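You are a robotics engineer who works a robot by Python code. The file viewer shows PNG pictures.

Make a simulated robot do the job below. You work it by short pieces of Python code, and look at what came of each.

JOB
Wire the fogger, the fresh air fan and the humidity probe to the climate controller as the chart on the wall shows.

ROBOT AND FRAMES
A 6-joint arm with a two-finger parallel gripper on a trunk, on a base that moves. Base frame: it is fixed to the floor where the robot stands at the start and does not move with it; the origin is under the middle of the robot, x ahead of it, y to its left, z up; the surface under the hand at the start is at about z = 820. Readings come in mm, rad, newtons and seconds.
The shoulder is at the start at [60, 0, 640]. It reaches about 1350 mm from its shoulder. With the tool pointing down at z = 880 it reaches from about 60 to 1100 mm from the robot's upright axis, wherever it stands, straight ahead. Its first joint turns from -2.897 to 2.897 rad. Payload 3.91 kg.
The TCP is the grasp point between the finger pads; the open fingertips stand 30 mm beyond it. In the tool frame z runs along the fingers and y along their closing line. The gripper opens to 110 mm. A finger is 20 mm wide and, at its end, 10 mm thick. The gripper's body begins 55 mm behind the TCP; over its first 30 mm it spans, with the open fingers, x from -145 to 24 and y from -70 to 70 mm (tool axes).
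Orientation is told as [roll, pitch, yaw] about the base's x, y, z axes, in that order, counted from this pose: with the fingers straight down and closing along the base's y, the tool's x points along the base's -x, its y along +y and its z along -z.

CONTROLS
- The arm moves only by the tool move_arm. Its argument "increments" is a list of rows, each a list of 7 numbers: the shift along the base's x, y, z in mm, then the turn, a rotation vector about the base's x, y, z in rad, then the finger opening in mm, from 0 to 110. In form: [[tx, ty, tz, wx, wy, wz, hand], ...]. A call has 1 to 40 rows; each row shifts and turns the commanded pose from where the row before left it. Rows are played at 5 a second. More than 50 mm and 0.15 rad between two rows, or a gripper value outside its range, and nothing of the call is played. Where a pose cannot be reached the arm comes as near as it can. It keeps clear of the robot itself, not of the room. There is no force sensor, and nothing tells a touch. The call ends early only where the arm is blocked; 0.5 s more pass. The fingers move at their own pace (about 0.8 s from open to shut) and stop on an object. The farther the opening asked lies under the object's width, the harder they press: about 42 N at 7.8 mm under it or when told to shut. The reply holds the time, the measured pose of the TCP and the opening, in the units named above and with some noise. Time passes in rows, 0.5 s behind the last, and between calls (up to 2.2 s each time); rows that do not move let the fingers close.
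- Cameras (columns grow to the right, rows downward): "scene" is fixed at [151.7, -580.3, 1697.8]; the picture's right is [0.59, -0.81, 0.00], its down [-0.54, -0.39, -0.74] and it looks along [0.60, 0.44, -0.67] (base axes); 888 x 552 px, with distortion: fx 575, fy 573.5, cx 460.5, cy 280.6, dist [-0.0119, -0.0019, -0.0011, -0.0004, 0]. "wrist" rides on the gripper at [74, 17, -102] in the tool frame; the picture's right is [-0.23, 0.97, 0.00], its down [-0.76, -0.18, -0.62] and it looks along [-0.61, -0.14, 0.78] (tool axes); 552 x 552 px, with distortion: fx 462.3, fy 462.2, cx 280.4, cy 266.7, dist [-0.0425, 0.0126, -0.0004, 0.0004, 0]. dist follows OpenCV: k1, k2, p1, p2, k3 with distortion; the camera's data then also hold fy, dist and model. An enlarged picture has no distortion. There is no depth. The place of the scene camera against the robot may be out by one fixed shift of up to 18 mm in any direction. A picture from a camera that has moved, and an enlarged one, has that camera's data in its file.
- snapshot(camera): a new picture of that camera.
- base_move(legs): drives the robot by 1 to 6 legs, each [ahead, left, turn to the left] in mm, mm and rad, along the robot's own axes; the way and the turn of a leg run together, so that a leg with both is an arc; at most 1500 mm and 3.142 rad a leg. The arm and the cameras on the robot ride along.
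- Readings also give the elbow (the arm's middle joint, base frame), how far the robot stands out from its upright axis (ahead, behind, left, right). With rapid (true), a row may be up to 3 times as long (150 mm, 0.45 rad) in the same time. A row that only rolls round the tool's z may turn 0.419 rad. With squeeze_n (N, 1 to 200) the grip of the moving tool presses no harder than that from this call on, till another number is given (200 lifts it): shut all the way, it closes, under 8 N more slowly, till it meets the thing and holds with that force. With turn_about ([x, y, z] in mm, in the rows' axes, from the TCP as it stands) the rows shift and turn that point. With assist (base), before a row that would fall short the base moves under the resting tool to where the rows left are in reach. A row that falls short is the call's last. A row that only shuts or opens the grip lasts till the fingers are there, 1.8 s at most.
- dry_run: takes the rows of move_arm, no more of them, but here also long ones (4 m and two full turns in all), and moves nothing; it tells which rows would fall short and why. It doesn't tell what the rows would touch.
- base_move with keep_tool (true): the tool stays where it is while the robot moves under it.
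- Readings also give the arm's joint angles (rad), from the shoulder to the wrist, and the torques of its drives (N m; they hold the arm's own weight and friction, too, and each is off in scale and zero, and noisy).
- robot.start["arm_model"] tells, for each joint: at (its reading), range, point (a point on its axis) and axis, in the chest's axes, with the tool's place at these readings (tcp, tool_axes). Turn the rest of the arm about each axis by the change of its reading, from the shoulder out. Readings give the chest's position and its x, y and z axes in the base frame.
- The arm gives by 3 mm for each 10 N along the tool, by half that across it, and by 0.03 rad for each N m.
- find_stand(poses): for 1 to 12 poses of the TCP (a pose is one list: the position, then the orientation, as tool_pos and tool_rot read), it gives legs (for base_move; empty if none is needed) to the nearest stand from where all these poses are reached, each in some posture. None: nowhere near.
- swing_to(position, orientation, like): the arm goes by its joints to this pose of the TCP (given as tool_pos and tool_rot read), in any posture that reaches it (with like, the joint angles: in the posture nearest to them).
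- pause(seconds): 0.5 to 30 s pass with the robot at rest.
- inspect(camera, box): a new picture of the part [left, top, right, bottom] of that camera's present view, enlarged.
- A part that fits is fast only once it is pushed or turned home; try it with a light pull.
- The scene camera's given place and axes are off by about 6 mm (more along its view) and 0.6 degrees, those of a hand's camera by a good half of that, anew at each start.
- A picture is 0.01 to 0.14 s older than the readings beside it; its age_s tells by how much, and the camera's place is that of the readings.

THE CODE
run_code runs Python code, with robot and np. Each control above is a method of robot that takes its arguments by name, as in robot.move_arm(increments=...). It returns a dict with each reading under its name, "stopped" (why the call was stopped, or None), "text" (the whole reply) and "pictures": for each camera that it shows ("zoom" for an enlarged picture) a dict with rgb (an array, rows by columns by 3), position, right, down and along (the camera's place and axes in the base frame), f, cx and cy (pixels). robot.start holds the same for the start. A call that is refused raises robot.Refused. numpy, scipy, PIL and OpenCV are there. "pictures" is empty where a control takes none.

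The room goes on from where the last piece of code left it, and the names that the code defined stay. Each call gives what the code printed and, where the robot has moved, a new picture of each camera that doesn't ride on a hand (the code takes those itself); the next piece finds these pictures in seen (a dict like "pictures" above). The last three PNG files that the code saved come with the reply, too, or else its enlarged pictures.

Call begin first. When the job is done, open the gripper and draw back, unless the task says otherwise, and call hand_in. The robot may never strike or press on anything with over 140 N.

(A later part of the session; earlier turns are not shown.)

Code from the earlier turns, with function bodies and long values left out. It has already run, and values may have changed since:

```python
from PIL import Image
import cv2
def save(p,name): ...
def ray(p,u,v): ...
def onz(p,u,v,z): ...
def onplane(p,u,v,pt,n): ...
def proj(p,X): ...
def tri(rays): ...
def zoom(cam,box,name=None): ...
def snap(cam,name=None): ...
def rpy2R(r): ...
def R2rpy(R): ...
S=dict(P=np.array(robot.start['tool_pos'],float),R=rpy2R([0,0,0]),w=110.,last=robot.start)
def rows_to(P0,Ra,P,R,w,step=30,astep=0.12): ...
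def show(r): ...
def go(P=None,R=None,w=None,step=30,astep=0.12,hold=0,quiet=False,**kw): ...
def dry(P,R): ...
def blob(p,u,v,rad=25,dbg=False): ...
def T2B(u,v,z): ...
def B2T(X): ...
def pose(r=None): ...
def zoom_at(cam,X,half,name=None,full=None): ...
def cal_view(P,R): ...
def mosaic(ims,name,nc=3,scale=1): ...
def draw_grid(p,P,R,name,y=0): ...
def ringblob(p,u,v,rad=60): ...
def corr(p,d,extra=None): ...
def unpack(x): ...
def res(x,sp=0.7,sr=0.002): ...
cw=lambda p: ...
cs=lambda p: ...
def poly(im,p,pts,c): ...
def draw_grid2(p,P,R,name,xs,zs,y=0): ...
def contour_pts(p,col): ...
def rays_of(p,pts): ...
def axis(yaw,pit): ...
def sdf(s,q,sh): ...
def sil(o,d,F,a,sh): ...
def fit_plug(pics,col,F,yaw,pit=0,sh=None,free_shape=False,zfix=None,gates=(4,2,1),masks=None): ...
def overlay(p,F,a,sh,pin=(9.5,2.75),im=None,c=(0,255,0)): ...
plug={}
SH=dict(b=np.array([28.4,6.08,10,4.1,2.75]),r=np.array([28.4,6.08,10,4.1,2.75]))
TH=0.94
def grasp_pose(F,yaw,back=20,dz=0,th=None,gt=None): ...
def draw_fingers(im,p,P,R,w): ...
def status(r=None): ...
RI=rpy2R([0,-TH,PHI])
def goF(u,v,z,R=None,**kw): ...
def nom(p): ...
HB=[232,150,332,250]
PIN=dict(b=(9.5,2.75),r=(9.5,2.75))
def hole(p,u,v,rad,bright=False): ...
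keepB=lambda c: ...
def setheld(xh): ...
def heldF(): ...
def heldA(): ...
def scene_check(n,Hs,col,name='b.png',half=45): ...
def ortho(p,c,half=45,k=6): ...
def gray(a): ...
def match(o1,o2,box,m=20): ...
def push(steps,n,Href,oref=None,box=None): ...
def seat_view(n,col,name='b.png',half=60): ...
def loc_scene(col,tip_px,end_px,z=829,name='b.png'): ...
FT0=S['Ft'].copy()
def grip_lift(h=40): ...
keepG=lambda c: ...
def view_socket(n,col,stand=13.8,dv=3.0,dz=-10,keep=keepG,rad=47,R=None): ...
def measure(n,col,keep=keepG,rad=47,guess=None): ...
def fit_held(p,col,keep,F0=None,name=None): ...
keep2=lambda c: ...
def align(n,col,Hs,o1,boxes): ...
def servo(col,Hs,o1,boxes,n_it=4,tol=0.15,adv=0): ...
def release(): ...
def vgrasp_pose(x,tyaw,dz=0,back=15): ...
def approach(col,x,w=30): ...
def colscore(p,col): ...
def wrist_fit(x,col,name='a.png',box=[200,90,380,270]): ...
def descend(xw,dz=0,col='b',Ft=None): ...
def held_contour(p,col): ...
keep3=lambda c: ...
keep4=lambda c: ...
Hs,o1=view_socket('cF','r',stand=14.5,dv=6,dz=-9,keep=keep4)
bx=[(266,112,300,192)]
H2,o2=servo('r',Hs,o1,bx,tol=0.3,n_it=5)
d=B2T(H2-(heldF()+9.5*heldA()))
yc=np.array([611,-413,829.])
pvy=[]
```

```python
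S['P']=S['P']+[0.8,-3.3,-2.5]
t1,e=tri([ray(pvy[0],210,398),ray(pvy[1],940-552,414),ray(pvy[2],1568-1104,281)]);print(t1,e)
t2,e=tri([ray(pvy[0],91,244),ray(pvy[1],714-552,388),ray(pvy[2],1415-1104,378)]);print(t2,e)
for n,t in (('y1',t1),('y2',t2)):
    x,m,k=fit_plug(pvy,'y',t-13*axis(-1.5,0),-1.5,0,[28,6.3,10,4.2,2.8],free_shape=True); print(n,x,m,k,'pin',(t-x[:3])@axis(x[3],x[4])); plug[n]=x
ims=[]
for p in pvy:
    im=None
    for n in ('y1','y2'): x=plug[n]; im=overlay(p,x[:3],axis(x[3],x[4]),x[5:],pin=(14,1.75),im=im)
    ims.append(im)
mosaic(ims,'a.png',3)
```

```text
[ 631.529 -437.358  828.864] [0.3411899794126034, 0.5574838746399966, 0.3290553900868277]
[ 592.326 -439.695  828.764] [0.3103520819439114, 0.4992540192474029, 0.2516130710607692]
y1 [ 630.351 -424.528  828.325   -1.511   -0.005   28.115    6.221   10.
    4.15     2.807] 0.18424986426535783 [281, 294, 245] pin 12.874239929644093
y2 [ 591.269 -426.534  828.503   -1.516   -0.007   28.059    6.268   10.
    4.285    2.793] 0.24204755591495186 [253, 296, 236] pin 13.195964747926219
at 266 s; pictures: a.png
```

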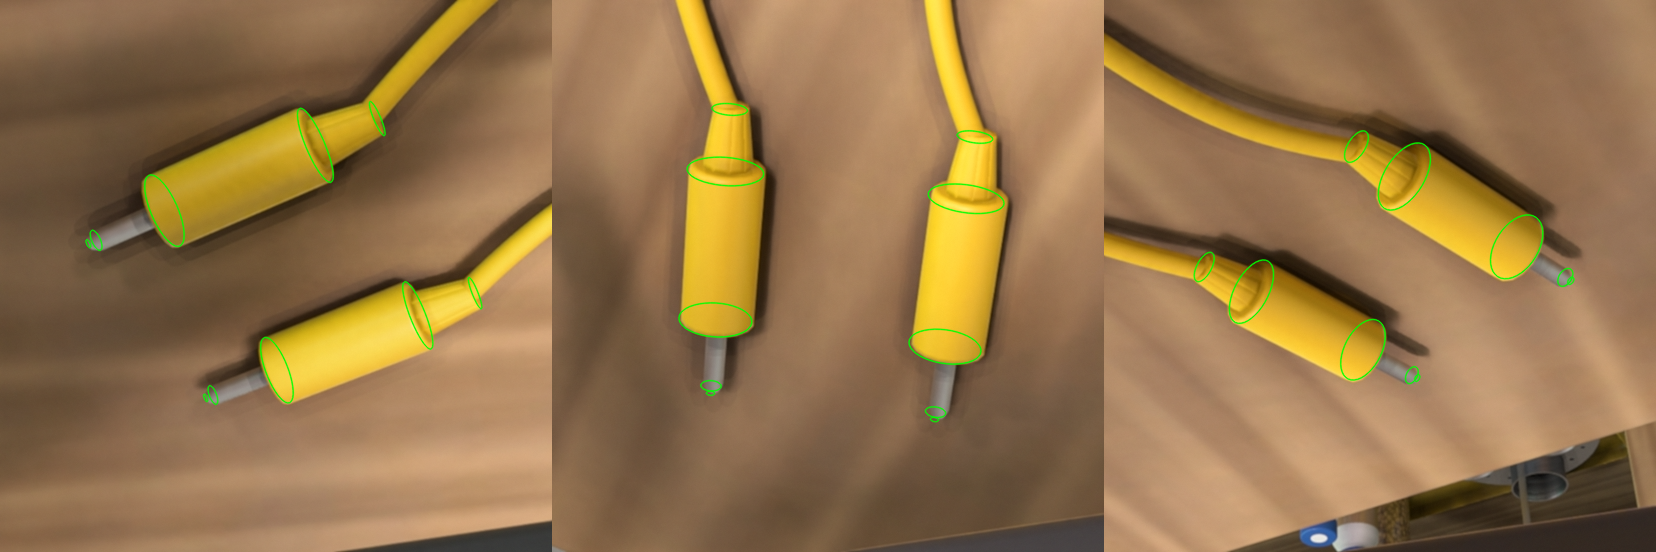

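```python
SH['y']=np.array([28.1,6.15,10,4.2,2.8]); PIN['y']=(14,1.75)
go(S['P']+[-30,0,60],quiet=True)
x=plug['y1'][:5].copy(); x[4]=0; x[2]=828.8; x[:3]-=[1.5,0.5,0]
xw=approach('y',x,w=28)
q=cs(zoom_at('scene',S['P']+[0,0,-20],46,'b.png'))
```

```text
every row is in reach
err [-0.374 -0.281 -0.46 ] rot [ 1.069 -1.119  1.998] w 27.9 tq [  0.06 -25.21  -0.65 -27.86  -0.82   0.38  -0.08]
wrist fit [ 630.676 -424.539  827.811   -1.527    0.   ] delta [-0.176 -0.989 -0.015] 0.10752143373102041 321
at 271 s; pictures: scene, c.png, b.png
```

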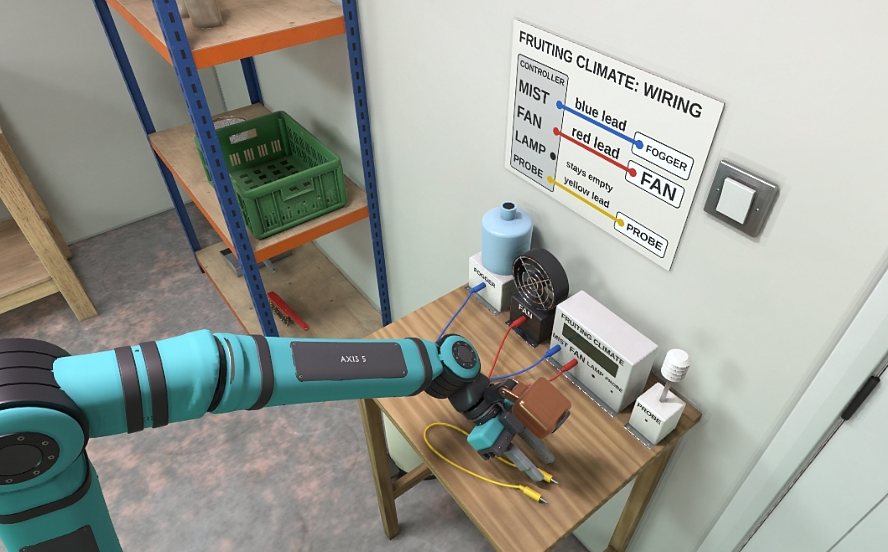

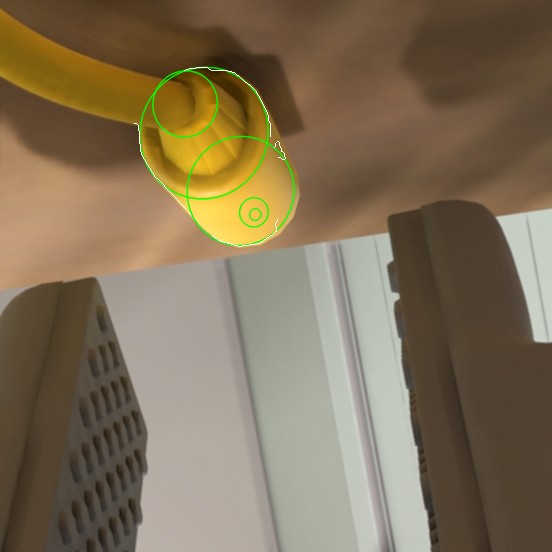

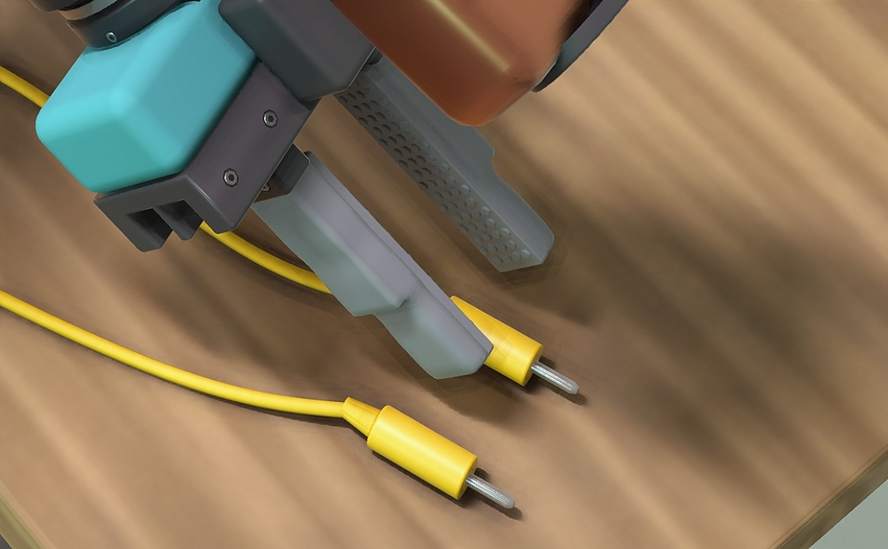

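```python
xw[3]=-1.515
descend(xw,1.2)
xw2=wrist_fit(xw,'y',box=[200,110,380,290],name='c.png')
need=xw2[:3]-S['R']@FT0-S['P']; print('need',need)
assert -2.6<need[2]<0.5
go(S['P']+need+[0,0,0.2],hold=1,quiet=True); status()
ims=[zoom('wrist',[200,110,380,290])['rgb']]
ims+=grip_lift(42)
mosaic(ims,'a.png',3,0.7)
FT=FT0.copy()
goF(780,-215,880,rpy2R([0,-TH,-0.9]),step=12,quiet=True)
goF(845,-194,872,RI,step=12,hold=1)
q=cs(zoom('scene',[420,330,680,530],'b.png'))
```

```text
err [-1.775 -0.225 -0.064] rot [ 4.093 -1.548  2.419] w 27.9 tq [ -0.45 -25.55  -0.49 -27.79  -0.75   0.4   -0.08]
cmd corner [ 628.797 -406.275  821.295]
wrist fit [ 630.068 -424.573  828.097   -1.555    0.   ] delta [-0.609  0.285 -0.04 ] 0.1919385102642739 269
need [-0.608 -0.034 -0.915]
err [-1.467  0.509 -0.449] rot [ 4.06  -0.958  1.613] w 27.9 tq [  0.02 -26.11  -0.55 -27.68  -0.85   0.39  -0.04]
err [-1.067  0.609 -0.449] rot [0.965 0.646 1.193] w 11.0 tq [ -0.51 -24.77  -0.62 -25.52  -0.47   0.43  -0.08]
err [-0.867 -0.991 -0.149] rot [4.959 0.872 0.194] w 11.0 tq [ -0.76 -25.11  -0.58 -29.07  -0.92   0.42  -0.07]
t 280.2 pos [ 725.8 -405.7  889.7] rot [ 0.004 -0.933 -0.274] w 11.0 stop None err [-0.868 -1.568 -0.352]
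at 281 s; pictures: scene, c.png, a.png, b.png
```

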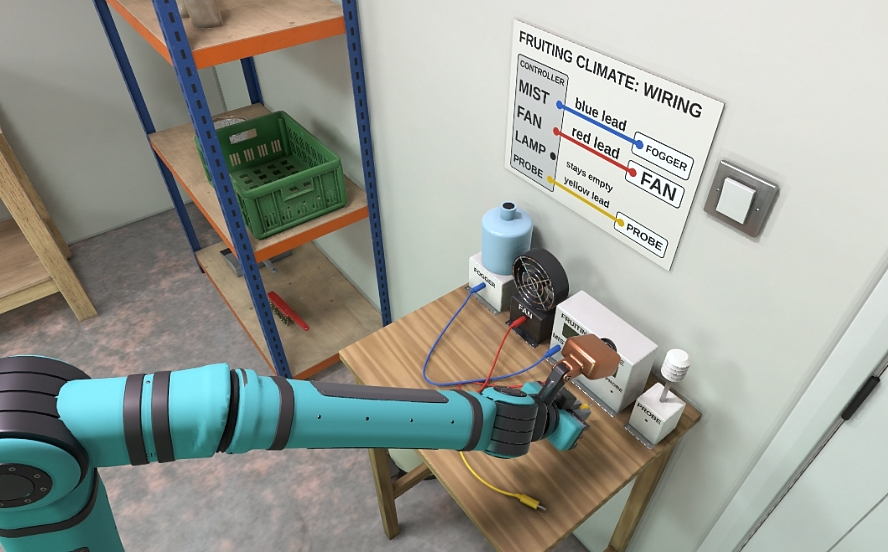

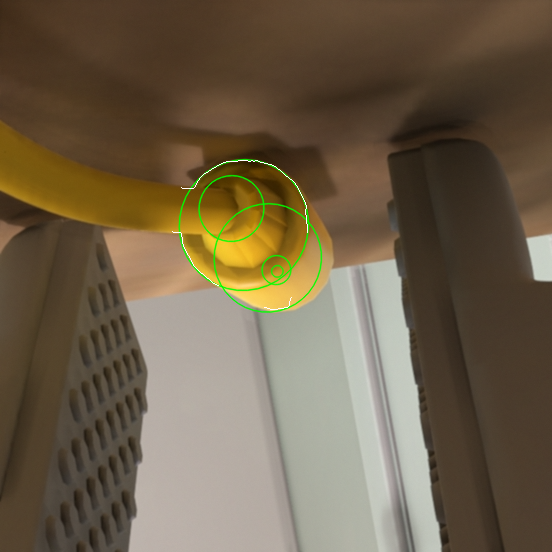

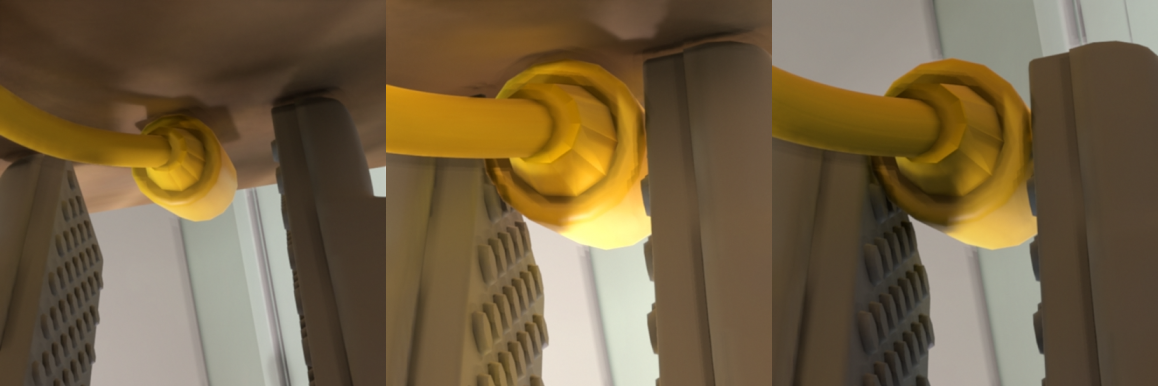

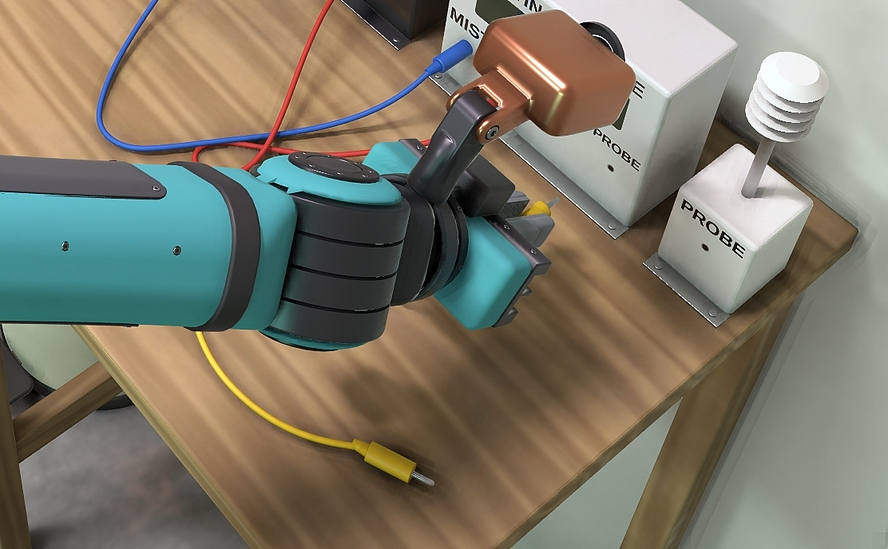

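```python
def held_contour(p,col):
    a=np.asarray(p['rgb']).astype(float); r,g,b=a[...,0],a[...,1],a[...,2]; s=r+g+b+20
    sc={'b':(b-r)/s-0.03,'r':((r-g)-1.2*np.abs(g-b))/s-0.06,'y':(g-b)/s-0.10}[col]
    m=(cv2.GaussianBlur(sc,(0,0),0.8)>0).astype(np.uint8); m=cv2.morphologyEx(m,cv2.MORPH_OPEN,np.ones((5,5),np.uint8))
    cs_,_=cv2.findContours(m,cv2.RETR_EXTERNAL,cv2.CHAIN_APPROX_NONE)
    return max(cs_,key=cv2.contourArea)[:,0].astype(float)
FT=FT0-0.3*np.array([np.sin(TH),0,np.cos(TH)])
keep5=lambda c:((c[:,1]<150)&(c[:,1]>60)&(c[:,0]>215)&(c[:,0]<355))|((c[:,1]>322)&(c[:,0]>232)&(c[:,0]<368))
Hs,o1=view_socket('cP','y',stand=19,dv=5,dz=-9,keep=keep5,rad=32)
scene_check('cP',Hs,'y',half=70)
```

```text
err [-1.191  0.203 -0.171] rot [ 3.022  6.424 -0.389] w 11.0 tq [ -0.72 -30.34  -0.48 -30.47   0.38  -0.39  -0.02]
fit F [ 887.672 -192.541  856.476] dyaw 0.0007684643278463854 pitch 0.0011225732735274348 res 0.036635584116580855 281 Ft [-6.931  0.808 40.339]
hole [ 906.8   -197.292  866.208] dia 4.480187293526793
tip [ 901.672 -192.53   856.492] offset [ 5.128 -4.761  9.717]
at 287 s; pictures: scene, a.png, b.png
```

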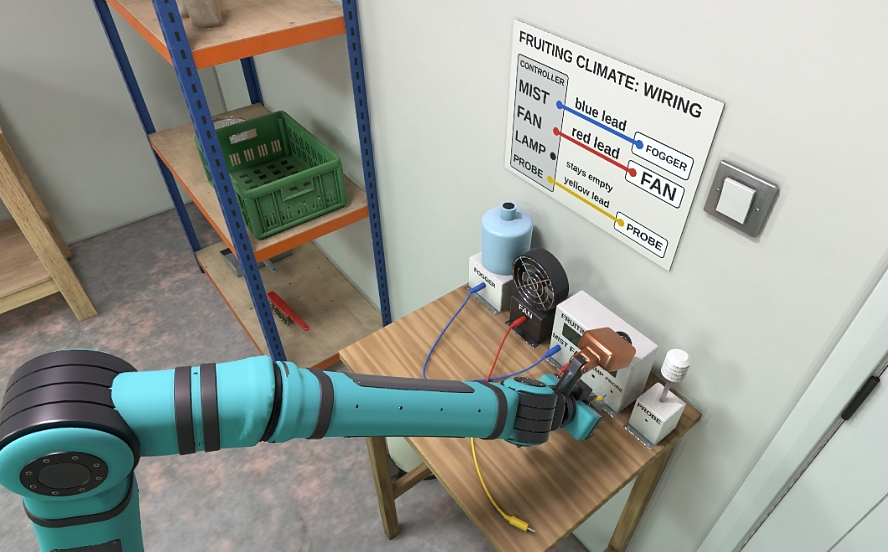

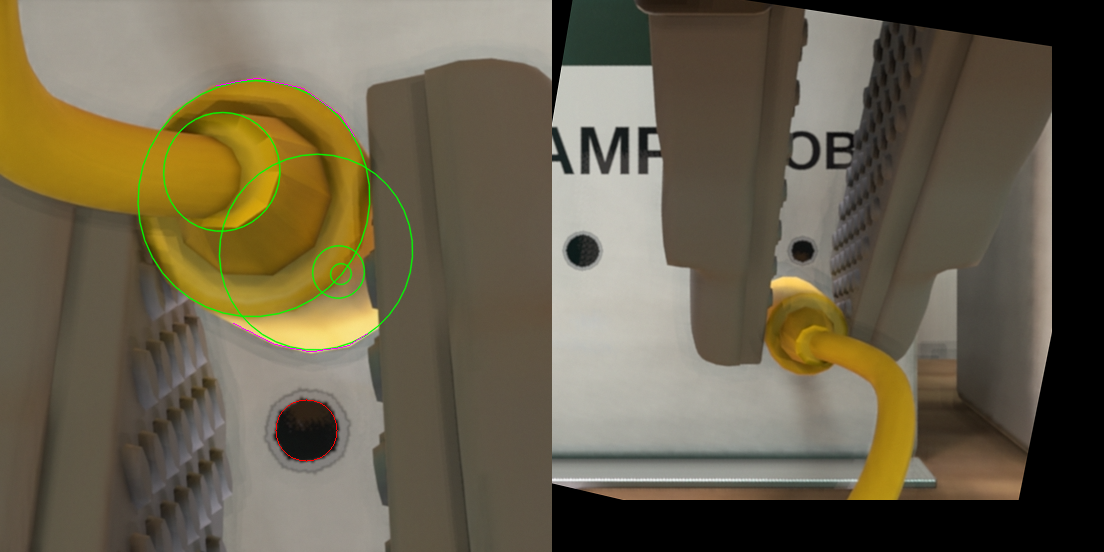

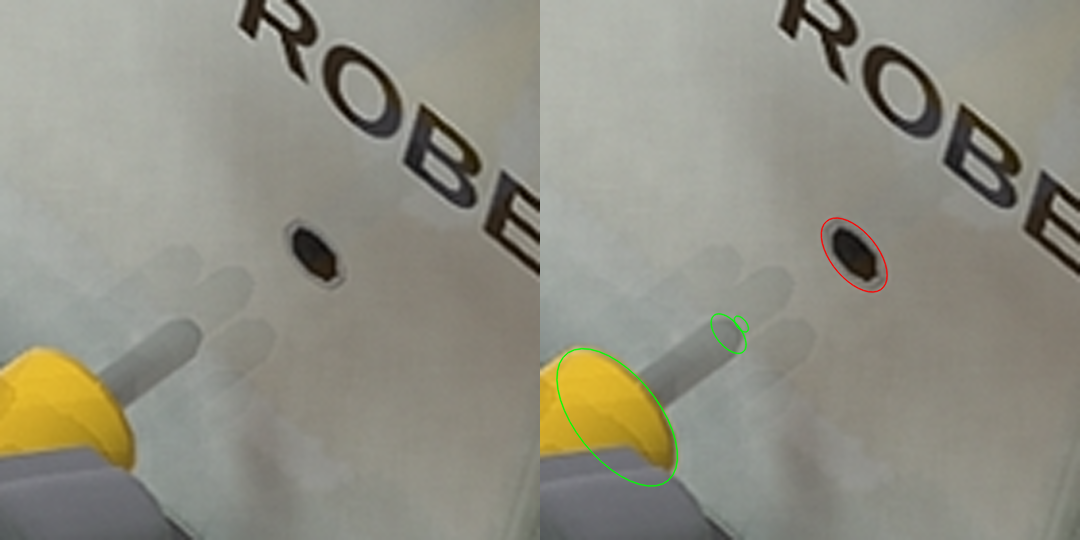

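```python
xy2=loc_scene('y',(536,532),(506,518),name='c.png')
bx=[(262,122,296,178)]
H2,o2=align('cP','y',Hs,o1,bx)
xy2=loc_scene('y',(536,532),(506,518),name='c.png')
s0=cs(robot.start['pictures']['scene'])
for px in [(340,353),(500,550),(548,550),(655,460),(702,417)]: print(B2T(onz(s0,*px,823)))
```

```text
scene fit [ 536.009 -435.573  829.002   -1.429   -0.   ] [ 633.047 -276.189  829.002] 0.11350749446406116 [470]
[(array([-0.579,  0.285], dtype=float32), 0.98)]
remaining [ 5.128  0.579 -0.285]
scene fit [ 533.719 -435.883  829.001   -1.429   -0.   ] [ 630.924 -277.101  829.001] 0.10470138825865316 [471]
[582.24  213.749 823.   ]
[ 580.064 -274.187  823.   ]
[ 636.833 -318.511  823.   ]
[ 885.935 -322.137  823.   ]
[1023.501 -319.889  823.   ]
at 288 s; pictures: scene, a.png, b.png, c.png
```

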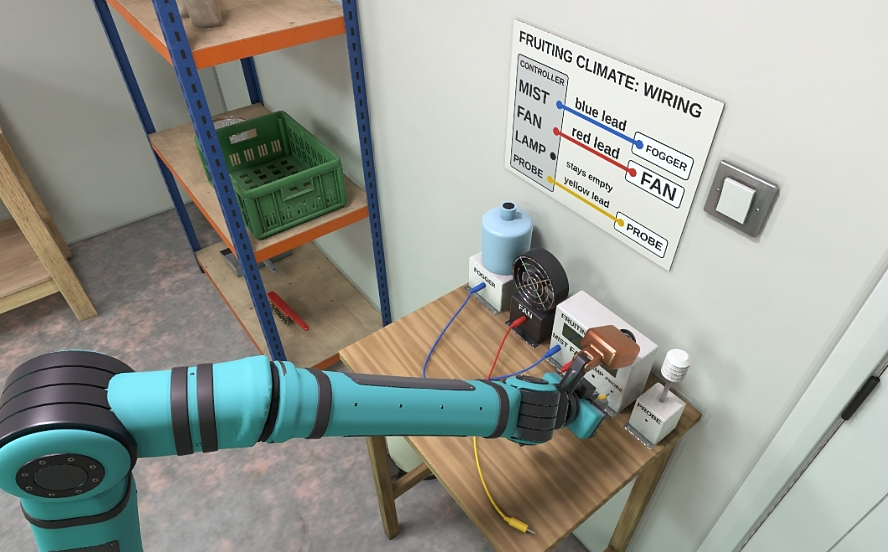

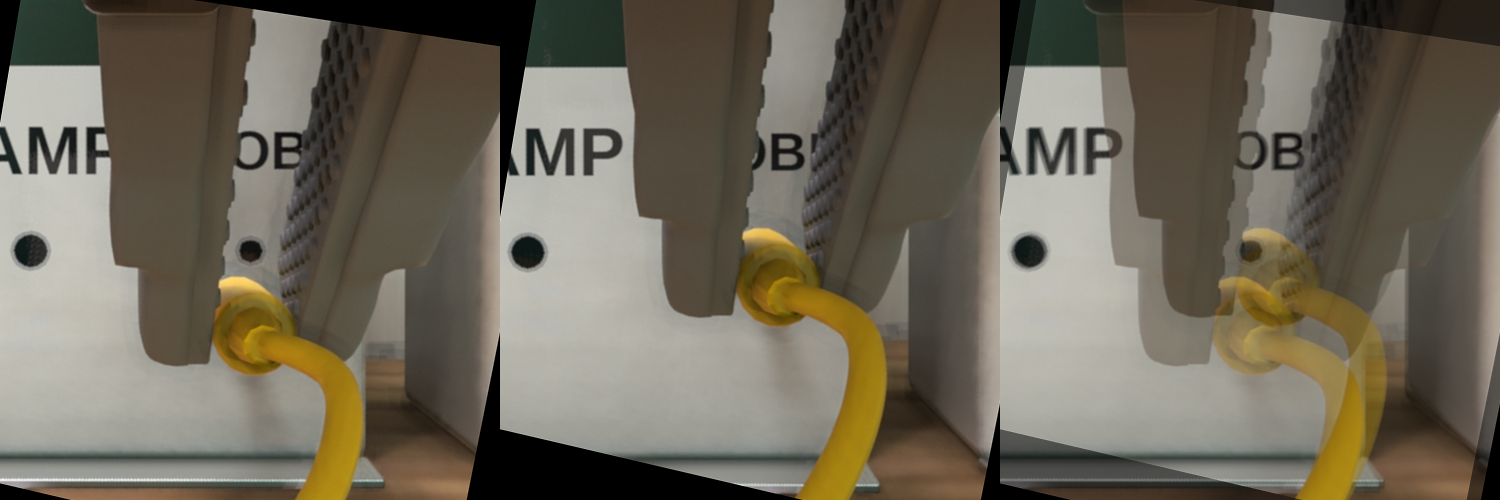

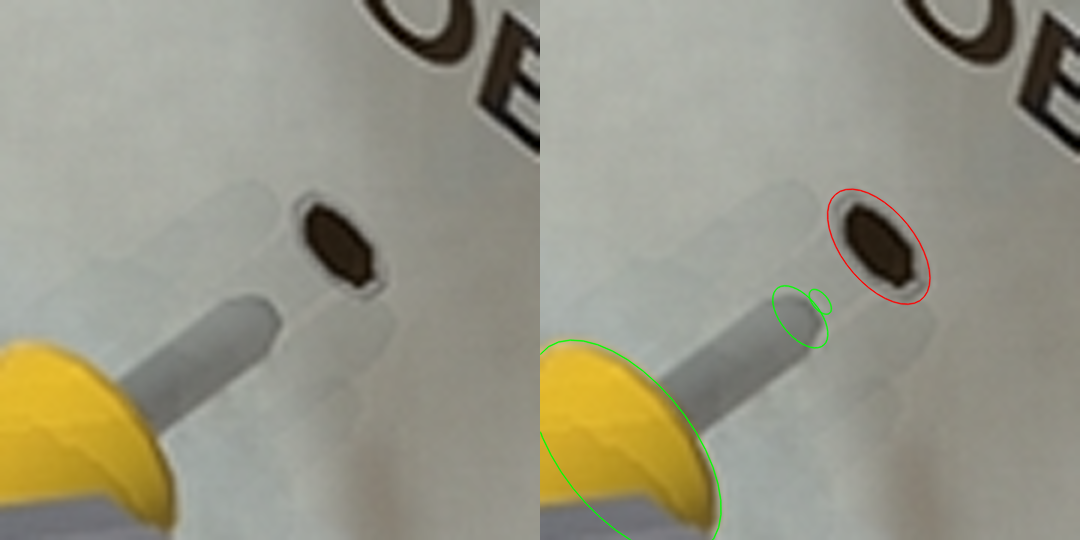

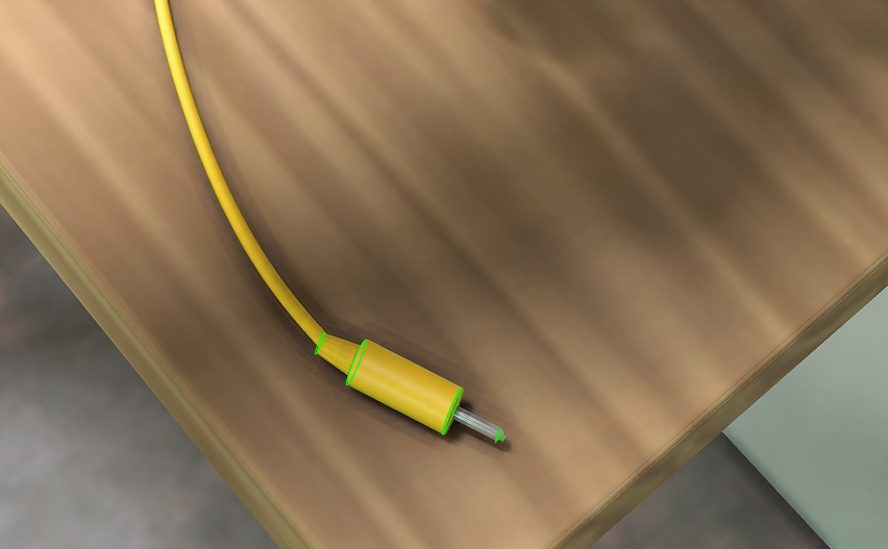

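```python
d=B2T(H2-(heldF()+14*heldA()))
go(S['P']+T2B(3.3,0.6*d[1],0.6*d[2]),hold=2,quiet=True)
H2,o2=servo('y',Hs,o1,bx,tol=0.25,n_it=7)
scene_check('cP',H2,'y')
d=B2T(H2-(heldF()+14*heldA()))
if np.hypot(d[1],d[2])<0.45: push([2.5,2,2,2],'cP',H2)
xy2=loc_scene('y',(534,532),(504,518),name=None)
```

```text
it 0 remaining [ 1.828 -0.657  0.658] [0.97]
it 1 remaining [1.828 0.149 0.341] [0.98]
it 2 remaining [1.828 0.135 0.384] [0.98]
it 3 remaining [1.828 0.038 0.15 ] [0.97]
F u -13.3 errT [-0.054  0.5   -1.323] rot [ 3.022  6.424 -0.389] w 11.0 tq [ -0.75 -31.   -30.67   0.44  -0.43  -0.08]
F u -11.3 errT [ 0.082 -0.464 -1.323] rot [ 3.025  6.423 -1.389] w 11.0 tq [ -0.6  -31.22 -31.38   0.38  -0.37  -0.05]
F u -9.3 errT [-1.463 -0.233 -0.923] rot [ 4.407  9.152 -0.586] w 11.0 tq [ -1.32 -32.45 -33.     0.43  -0.47  -0.04]
F u -7.3 errT [-3.212  0.356 -1.623] rot [4.966 8.999 3.218] w 11.0 tq [ -0.25 -31.81 -34.02   0.46  -0.83  -0.01]
scene fit [ 532.649 -435.976  829.001   -1.428   -0.   ] [ 629.918 -277.476  829.001] 0.07096743712214337 [470]
at 295 s; pictures: scene, b.png, a.png
```

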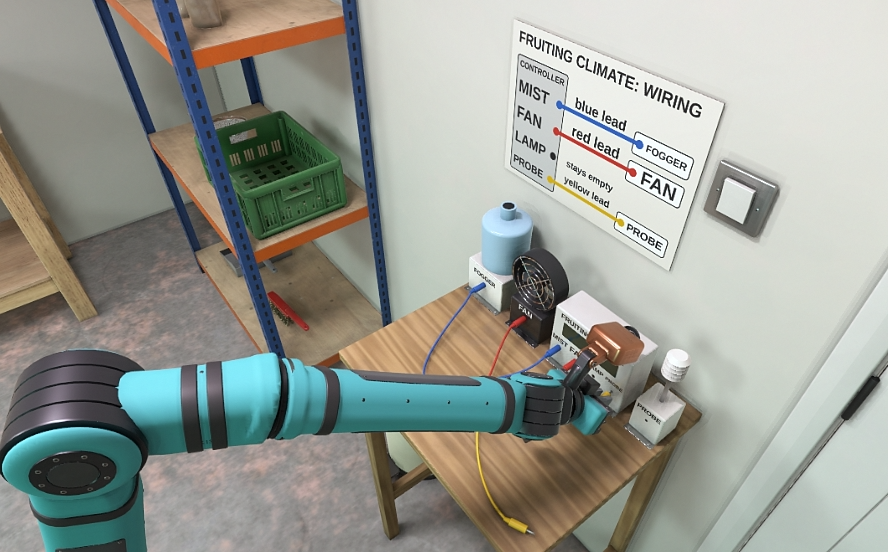

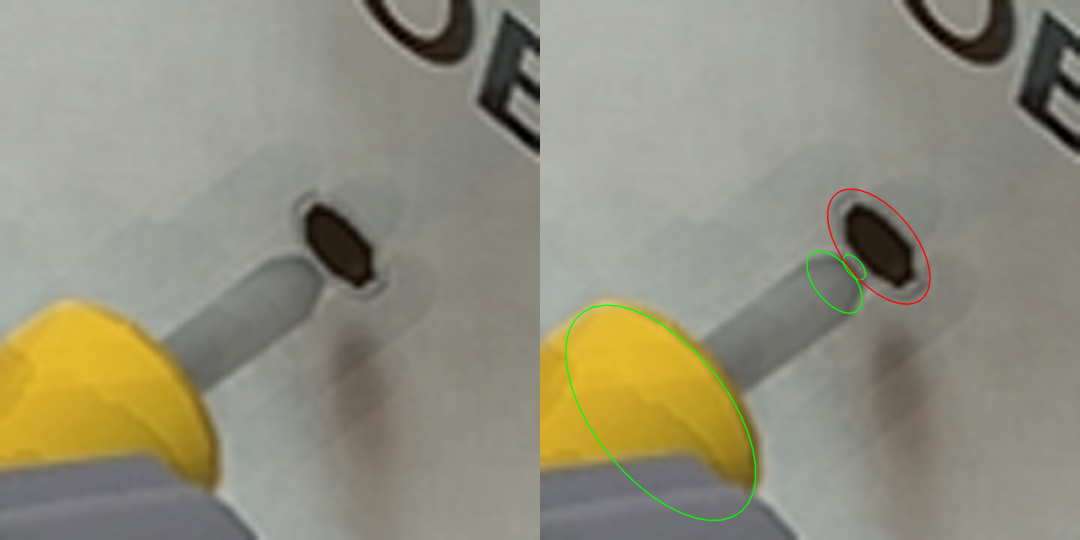

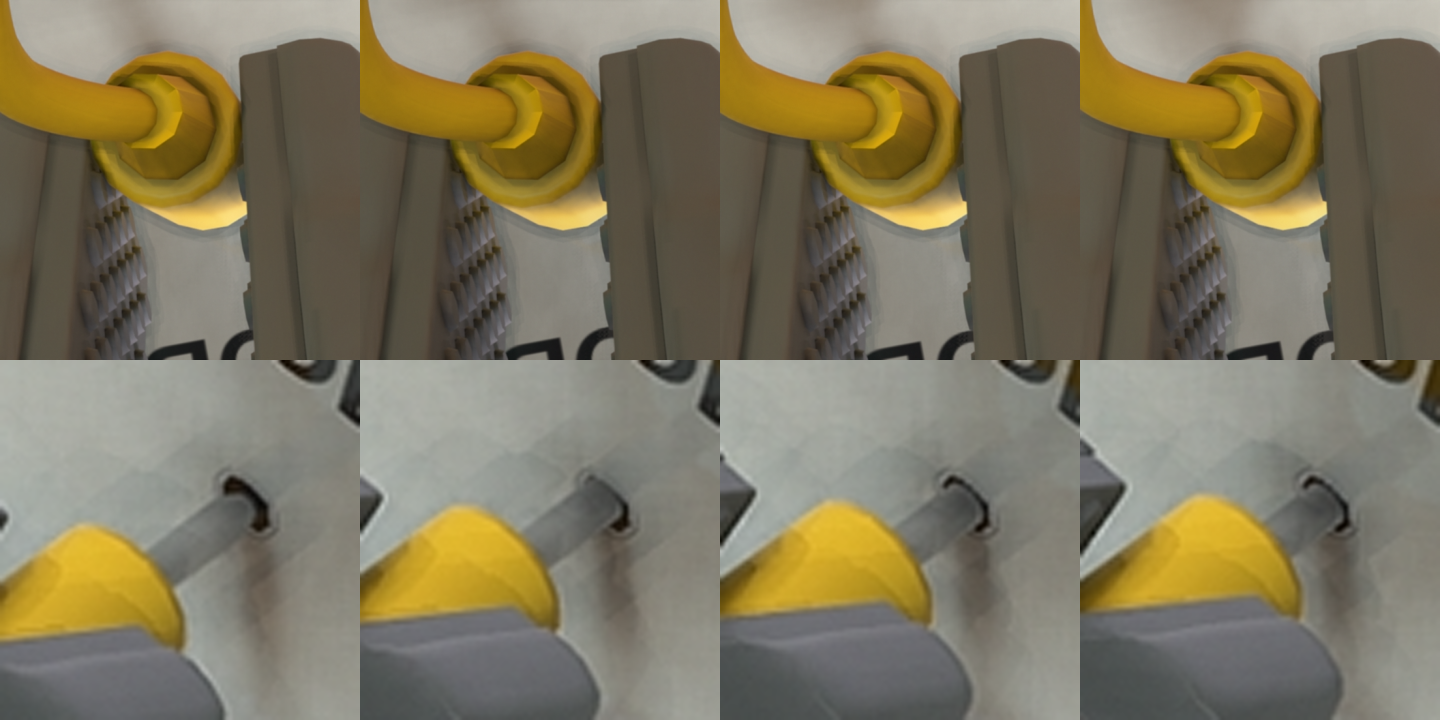

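```python
push([3,3,2,2,2],'cP',H2)
Image.open('a.png').resize((1400,560)).save('a.png')
```

```text
F u -4.3 errT [-1.785 -1.009 -1.223] rot [5.035 4.825 2.835] w 11.0 tq [ -1.17 -32.7  -34.65   0.66  -0.86  -0.07]
F u -1.3 errT [-3.04  -0.94  -1.823] rot [6.994 7.39  3.439] w 11.0 tq [ -2.26 -32.12 -37.19   0.81  -1.21  -0.05]
F u 0.7 errT [-3.514  1.041 -1.323] rot [7.539 9.315 3.434] w 11.0 tq [ -3.5  -31.77 -39.08   1.16  -1.22  -0.15]
F u 2.7 errT [-3.164 -0.693 -2.023] rot [6.427 7.547 1.634] w 11.0 tq [ -1.76 -32.1  -37.59   0.82  -1.06  -0.08]
F u 4.7 errT [-4.329 -1.084 -1.623] rot [8.414 8.028 4.046] w 11.0 tq [ -1.41 -31.2  -39.23   0.84  -1.68  -0.03]
at 300 s; pictures: scene, a.png
```

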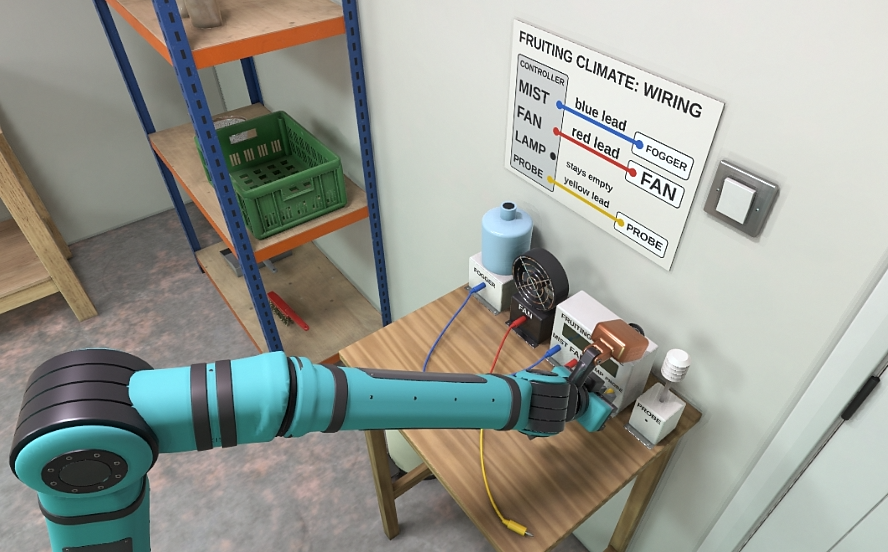

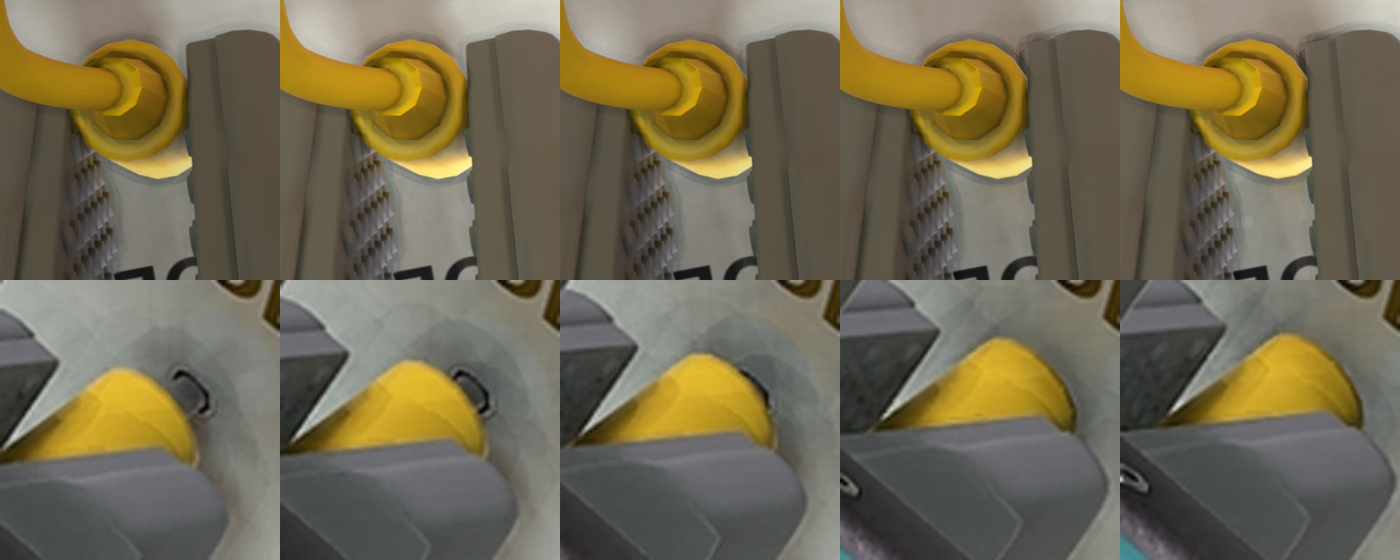

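```python
push([1.5,1.5,-6.7,-2.0,2.0],'cP',H2)
Image.open('a.png').resize((1400,560)).save('a.png')
release()
seat_view('cP','y')
go([640,-230,1060],rpy2R([0,-0.4,-0.7]))
q=cs(zoom('scene',[420,340,690,552],'c.png'))
xy2=loc_scene('y',(533,536),(503,521),name=None)
```

```text
F u 6.2 errT [-5.802 -1.18  -1.523] rot [8.952 9.961 6.04 ] w 11.0 tq [ -0.73 -30.5  -40.79   0.9   -2.12  -0.02]
F u 7.7 errT [-7.206 -1.153 -1.423] rot [ 8.078 11.243  4.43 ] w 11.0 tq [ -1.25 -29.76 -42.59   1.06  -2.45  -0.05]
F u 1.0 errT [-0.752 -1.014 -1.823] rot [4.219 1.943 5.84 ] w 11.0 tq [ -0.82 -33.86 -33.2    0.6   -0.84  -0.08]
F u -1.0 errT [ 1.194 -0.822 -2.123] rot [ 3.426 -3.043 -1.343] w 11.0 tq [ -0.57 -34.85 -28.82   0.25  -0.08  -0.07]
F u 1.0 errT [-0.779 -0.918 -1.923] rot [5.089 0.655 3.456] w 11.0 tq [  0.3  -35.01 -32.63   0.44  -0.33  -0.08]
t 308.6 pos [ 729.  -409.7  944.8] rot [ 0.008 -0.937 -0.276] w 27.6 stop None err [-1.158 -1.273 -1.165]
t 310.6 pos [ 638.4 -230.8 1059.3] rot [-0.001 -0.399 -0.702] w 27.6 stop None err [-1.6 -0.8 -0.7]
scene fit [ 528.739 -436.497  829.      -1.428   -0.   ] [ 626.29  -279.026  829.   ] 0.07167838478900279 [471]
at 311 s; pictures: scene, a.png, b.png, c.png
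```

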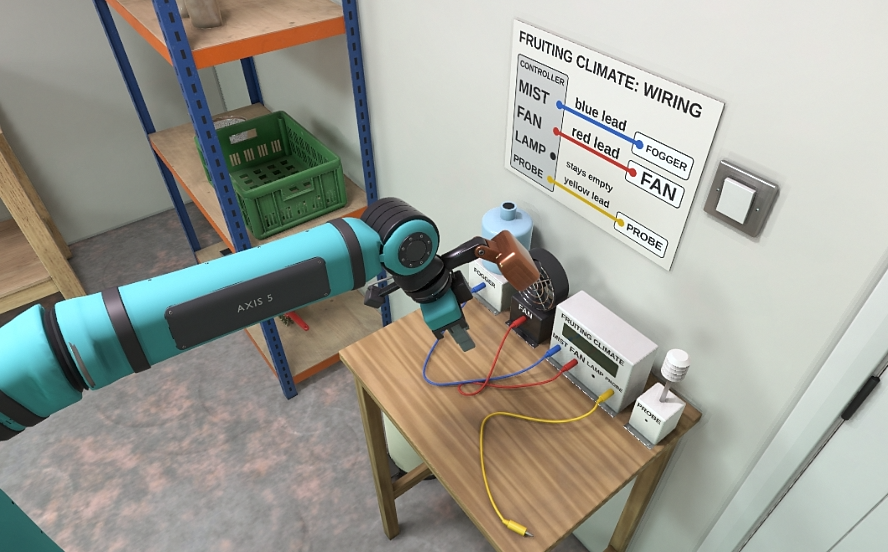

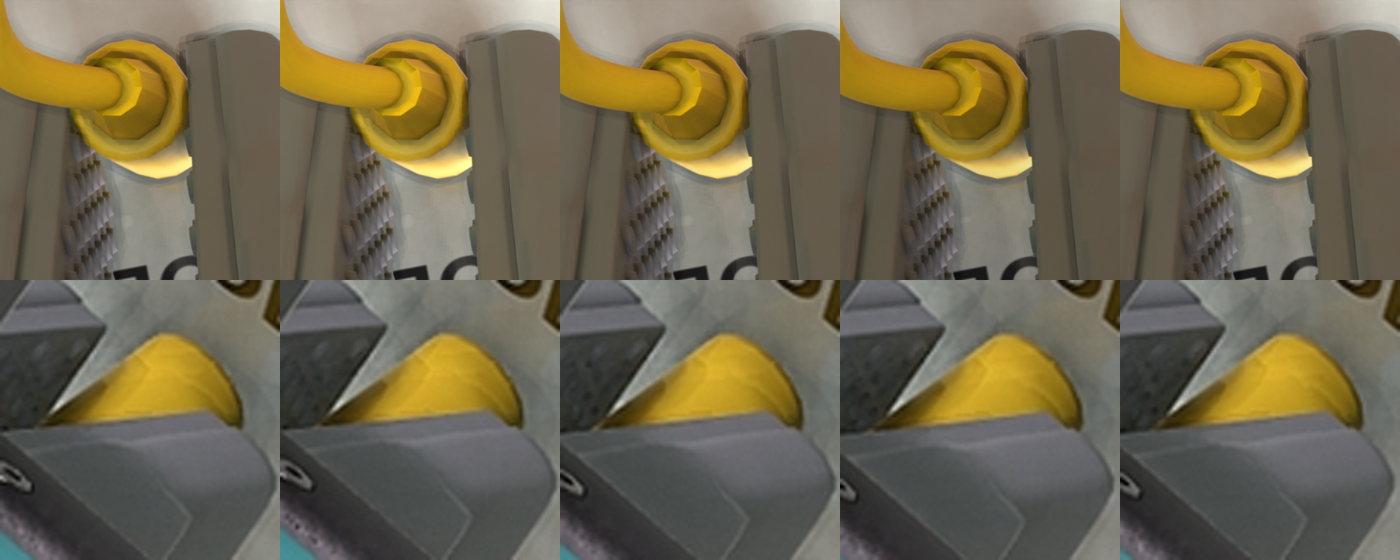

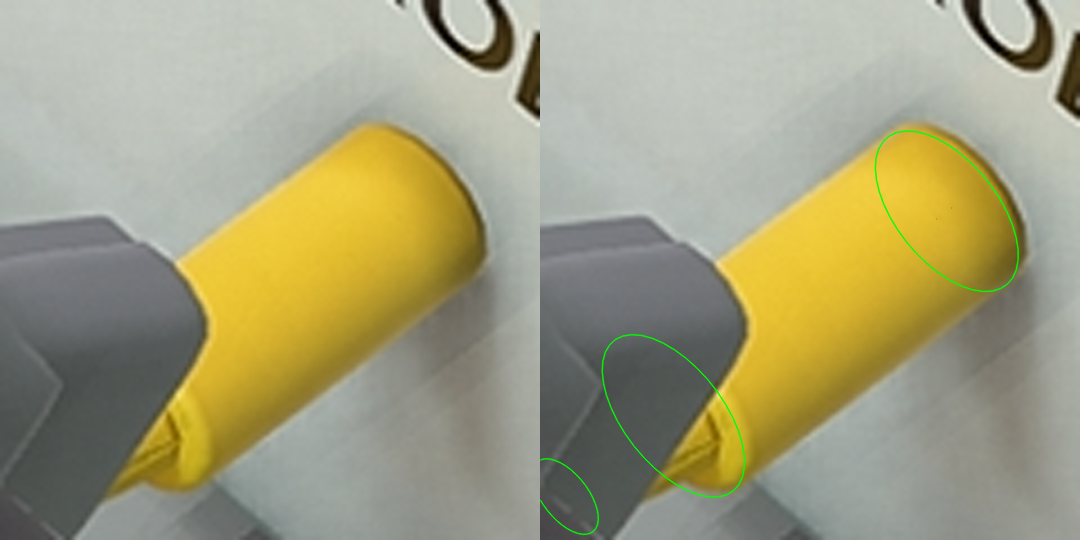

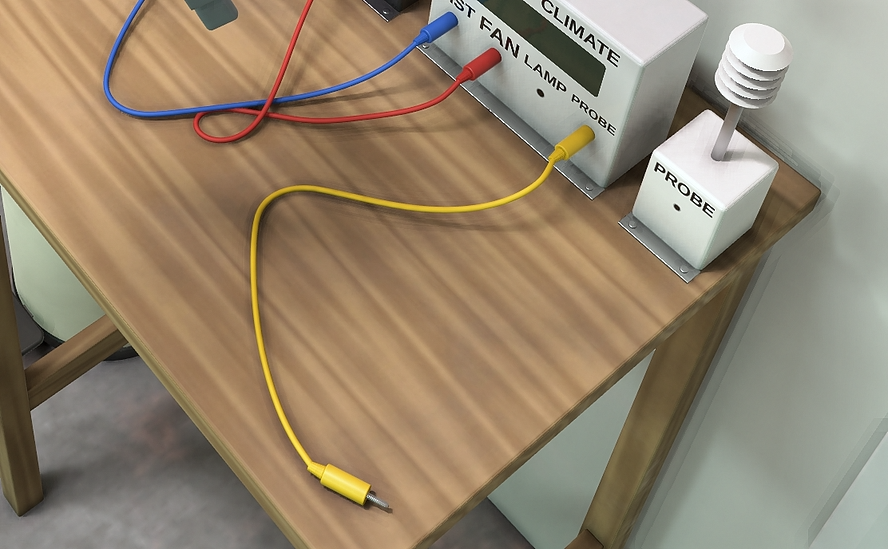

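```python
go([560,-340,990],rpy2R([0,-0.7,-1.2]),quiet=True)
x=xy2.copy(); x[:3]+=[0,0,-0.4]
xw=approach('y',x,w=30)
q=cs(zoom_at('scene',S['P']+[0,0,-20],46,'b.png'))
```

```text
every row is in reach
err [-0.528  1.495 -1.26 ] rot [ 2.484 -3.223  5.08 ] w 29.9 tq [ -0.06 -16.95  -0.56 -28.37  -0.62   0.27  -0.08]
wrist fit [ 531.529 -435.884  828.519   -1.428    0.   ] delta [ 0.798 -0.081  0.   ] 0.07967561837966486 297
at 315 s; pictures: scene, c.png, b.png
```

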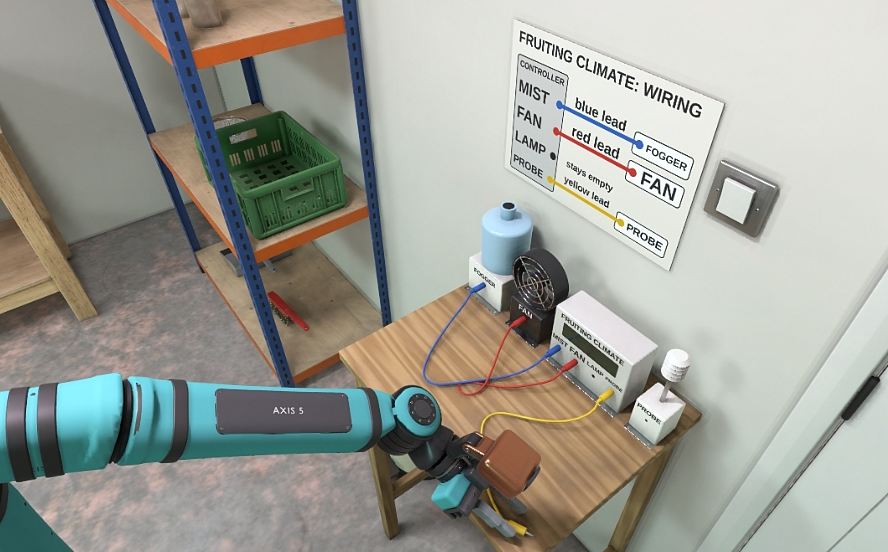

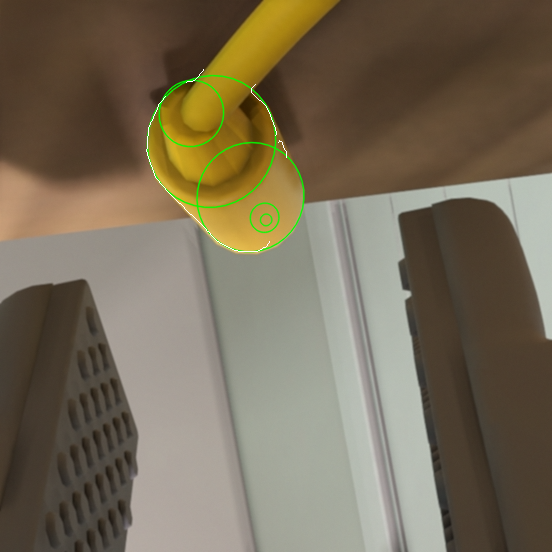

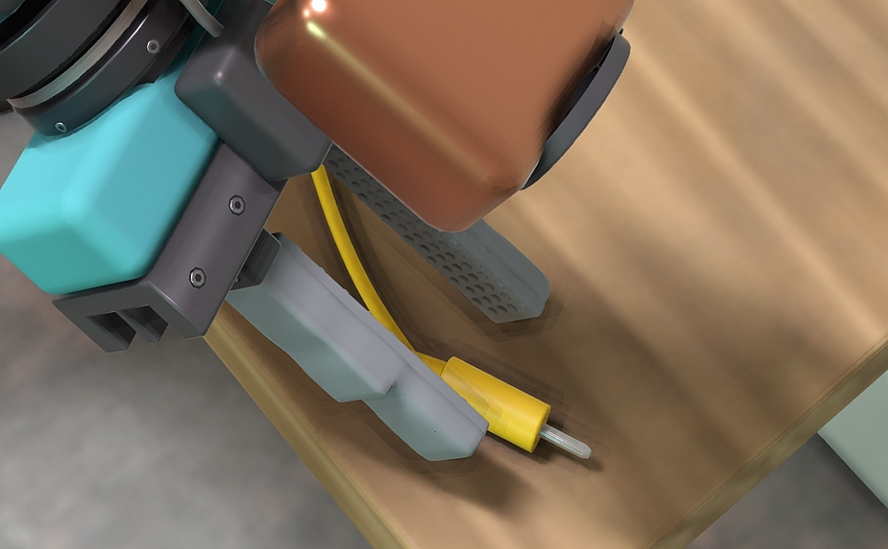

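```python
descend(xw,1.2)
xw2=wrist_fit(xw,'y',box=[200,110,380,290],name=None)
need=xw2[:3]-S['R']@FT0-S['P']; print('need',need)
assert -2.6<need[2]<0.5
go(S['P']+need+[0,0,0.2],hold=1,quiet=True); status()
ims=[zoom('wrist',[200,110,380,290])['rgb']]
ims+=grip_lift(42)
FT=FT0.copy()
goF(740,-280,875,rpy2R([0,-TH,-0.85]),step=12,quiet=True)
goF(845,-271,870,RI,step=12,hold=1)
ims.append(zoom('wrist',HB)['rgb'])
mosaic(ims,'a.png',4,0.65)
q=cs(zoom('scene',[450,330,720,540],'b.png'))
```

```text
err [-1.068  0.909 -1.371] rot [ 2.484 -3.223  5.007] w 29.9 tq [ -0.84 -17.07  -0.76 -28.45  -0.76   0.42  -0.04]
cmd corner [ 528.073 -417.852  822.002]
wrist fit [ 530.293 -436.061  826.189   -1.495    0.   ] delta [-1.248 -2.33  -0.067] 0.23029245625615324 127
need [-1.236 -0.177 -3.53 ]
Traceback (most recent call last):
  File "code66", line 5, in <module>
    assert -2.6<need[2]<0.5
           ^^^^^^^^^^^^^^^^
AssertionError
at 317 s; pictures: scene, 670_zoom.png
```

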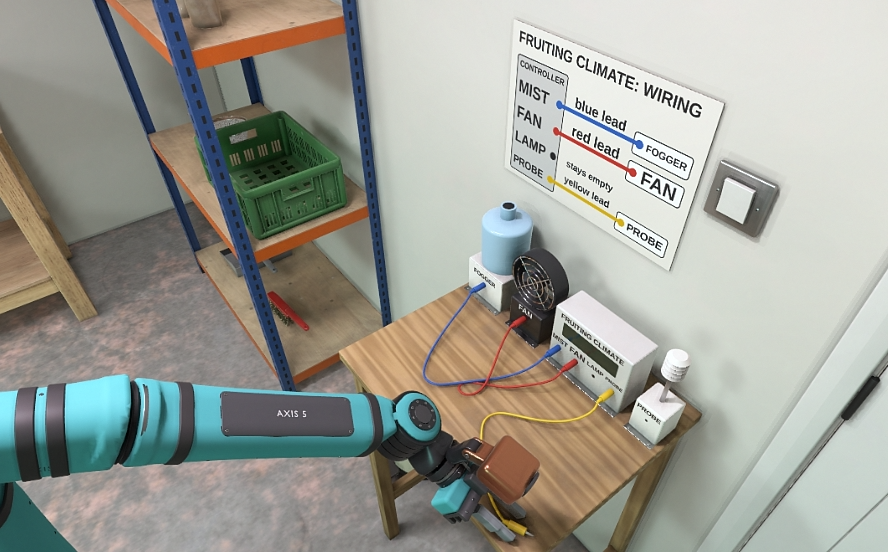

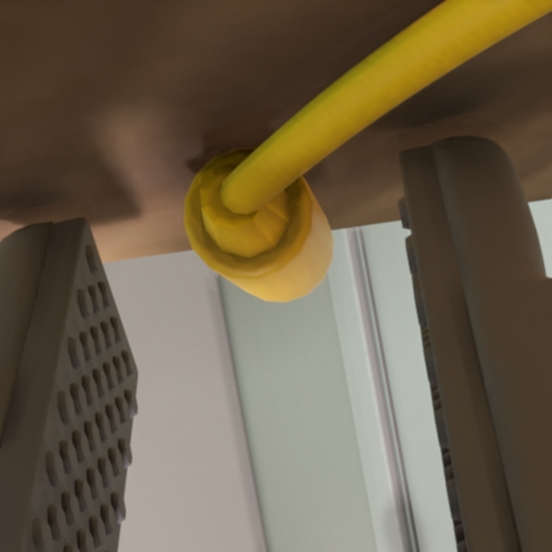

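```python
go(S['P']+[0,0,-1.5],hold=1,quiet=True); status()
ims=[zoom('wrist',[200,110,380,290])['rgb']]
ims+=grip_lift(42)
FT=FT0.copy()
goF(740,-280,875,rpy2R([0,-TH,-0.85]),step=12,quiet=True)
goF(845,-271,870,RI,step=12,hold=1)
ims.append(zoom('wrist',HB)['rgb'])
mosaic(ims,'a.png',4,0.65)
q=cs(zoom('scene',[450,330,720,540],'b.png'))
```

```text
err [-0.168  0.709 -0.071] rot [ 2.484 -3.223  5.007] w 29.8 tq [  0.23 -17.97  -0.51 -26.98  -0.66   0.42  -0.09]
err [-0.268  0.809 -0.071] rot [0.904 0.728 3.358] w 10.9 tq [ -0.7  -17.17  -0.53 -26.34  -0.47   0.12  -0.06]
err [ 0.232 -0.091 -1.371] rot [1.893 0.875 5.359] w 10.9 tq [ -0.68 -16.79  -0.54 -29.32  -0.79   0.35  -0.01]
t 325.9 pos [ 704.4 -480.7  884.6] rot [ 0.001 -0.934 -0.268] w 10.9 stop None err [-1.655 -2.378 -3.452]
at 326 s; pictures: scene, a.png, b.png
```

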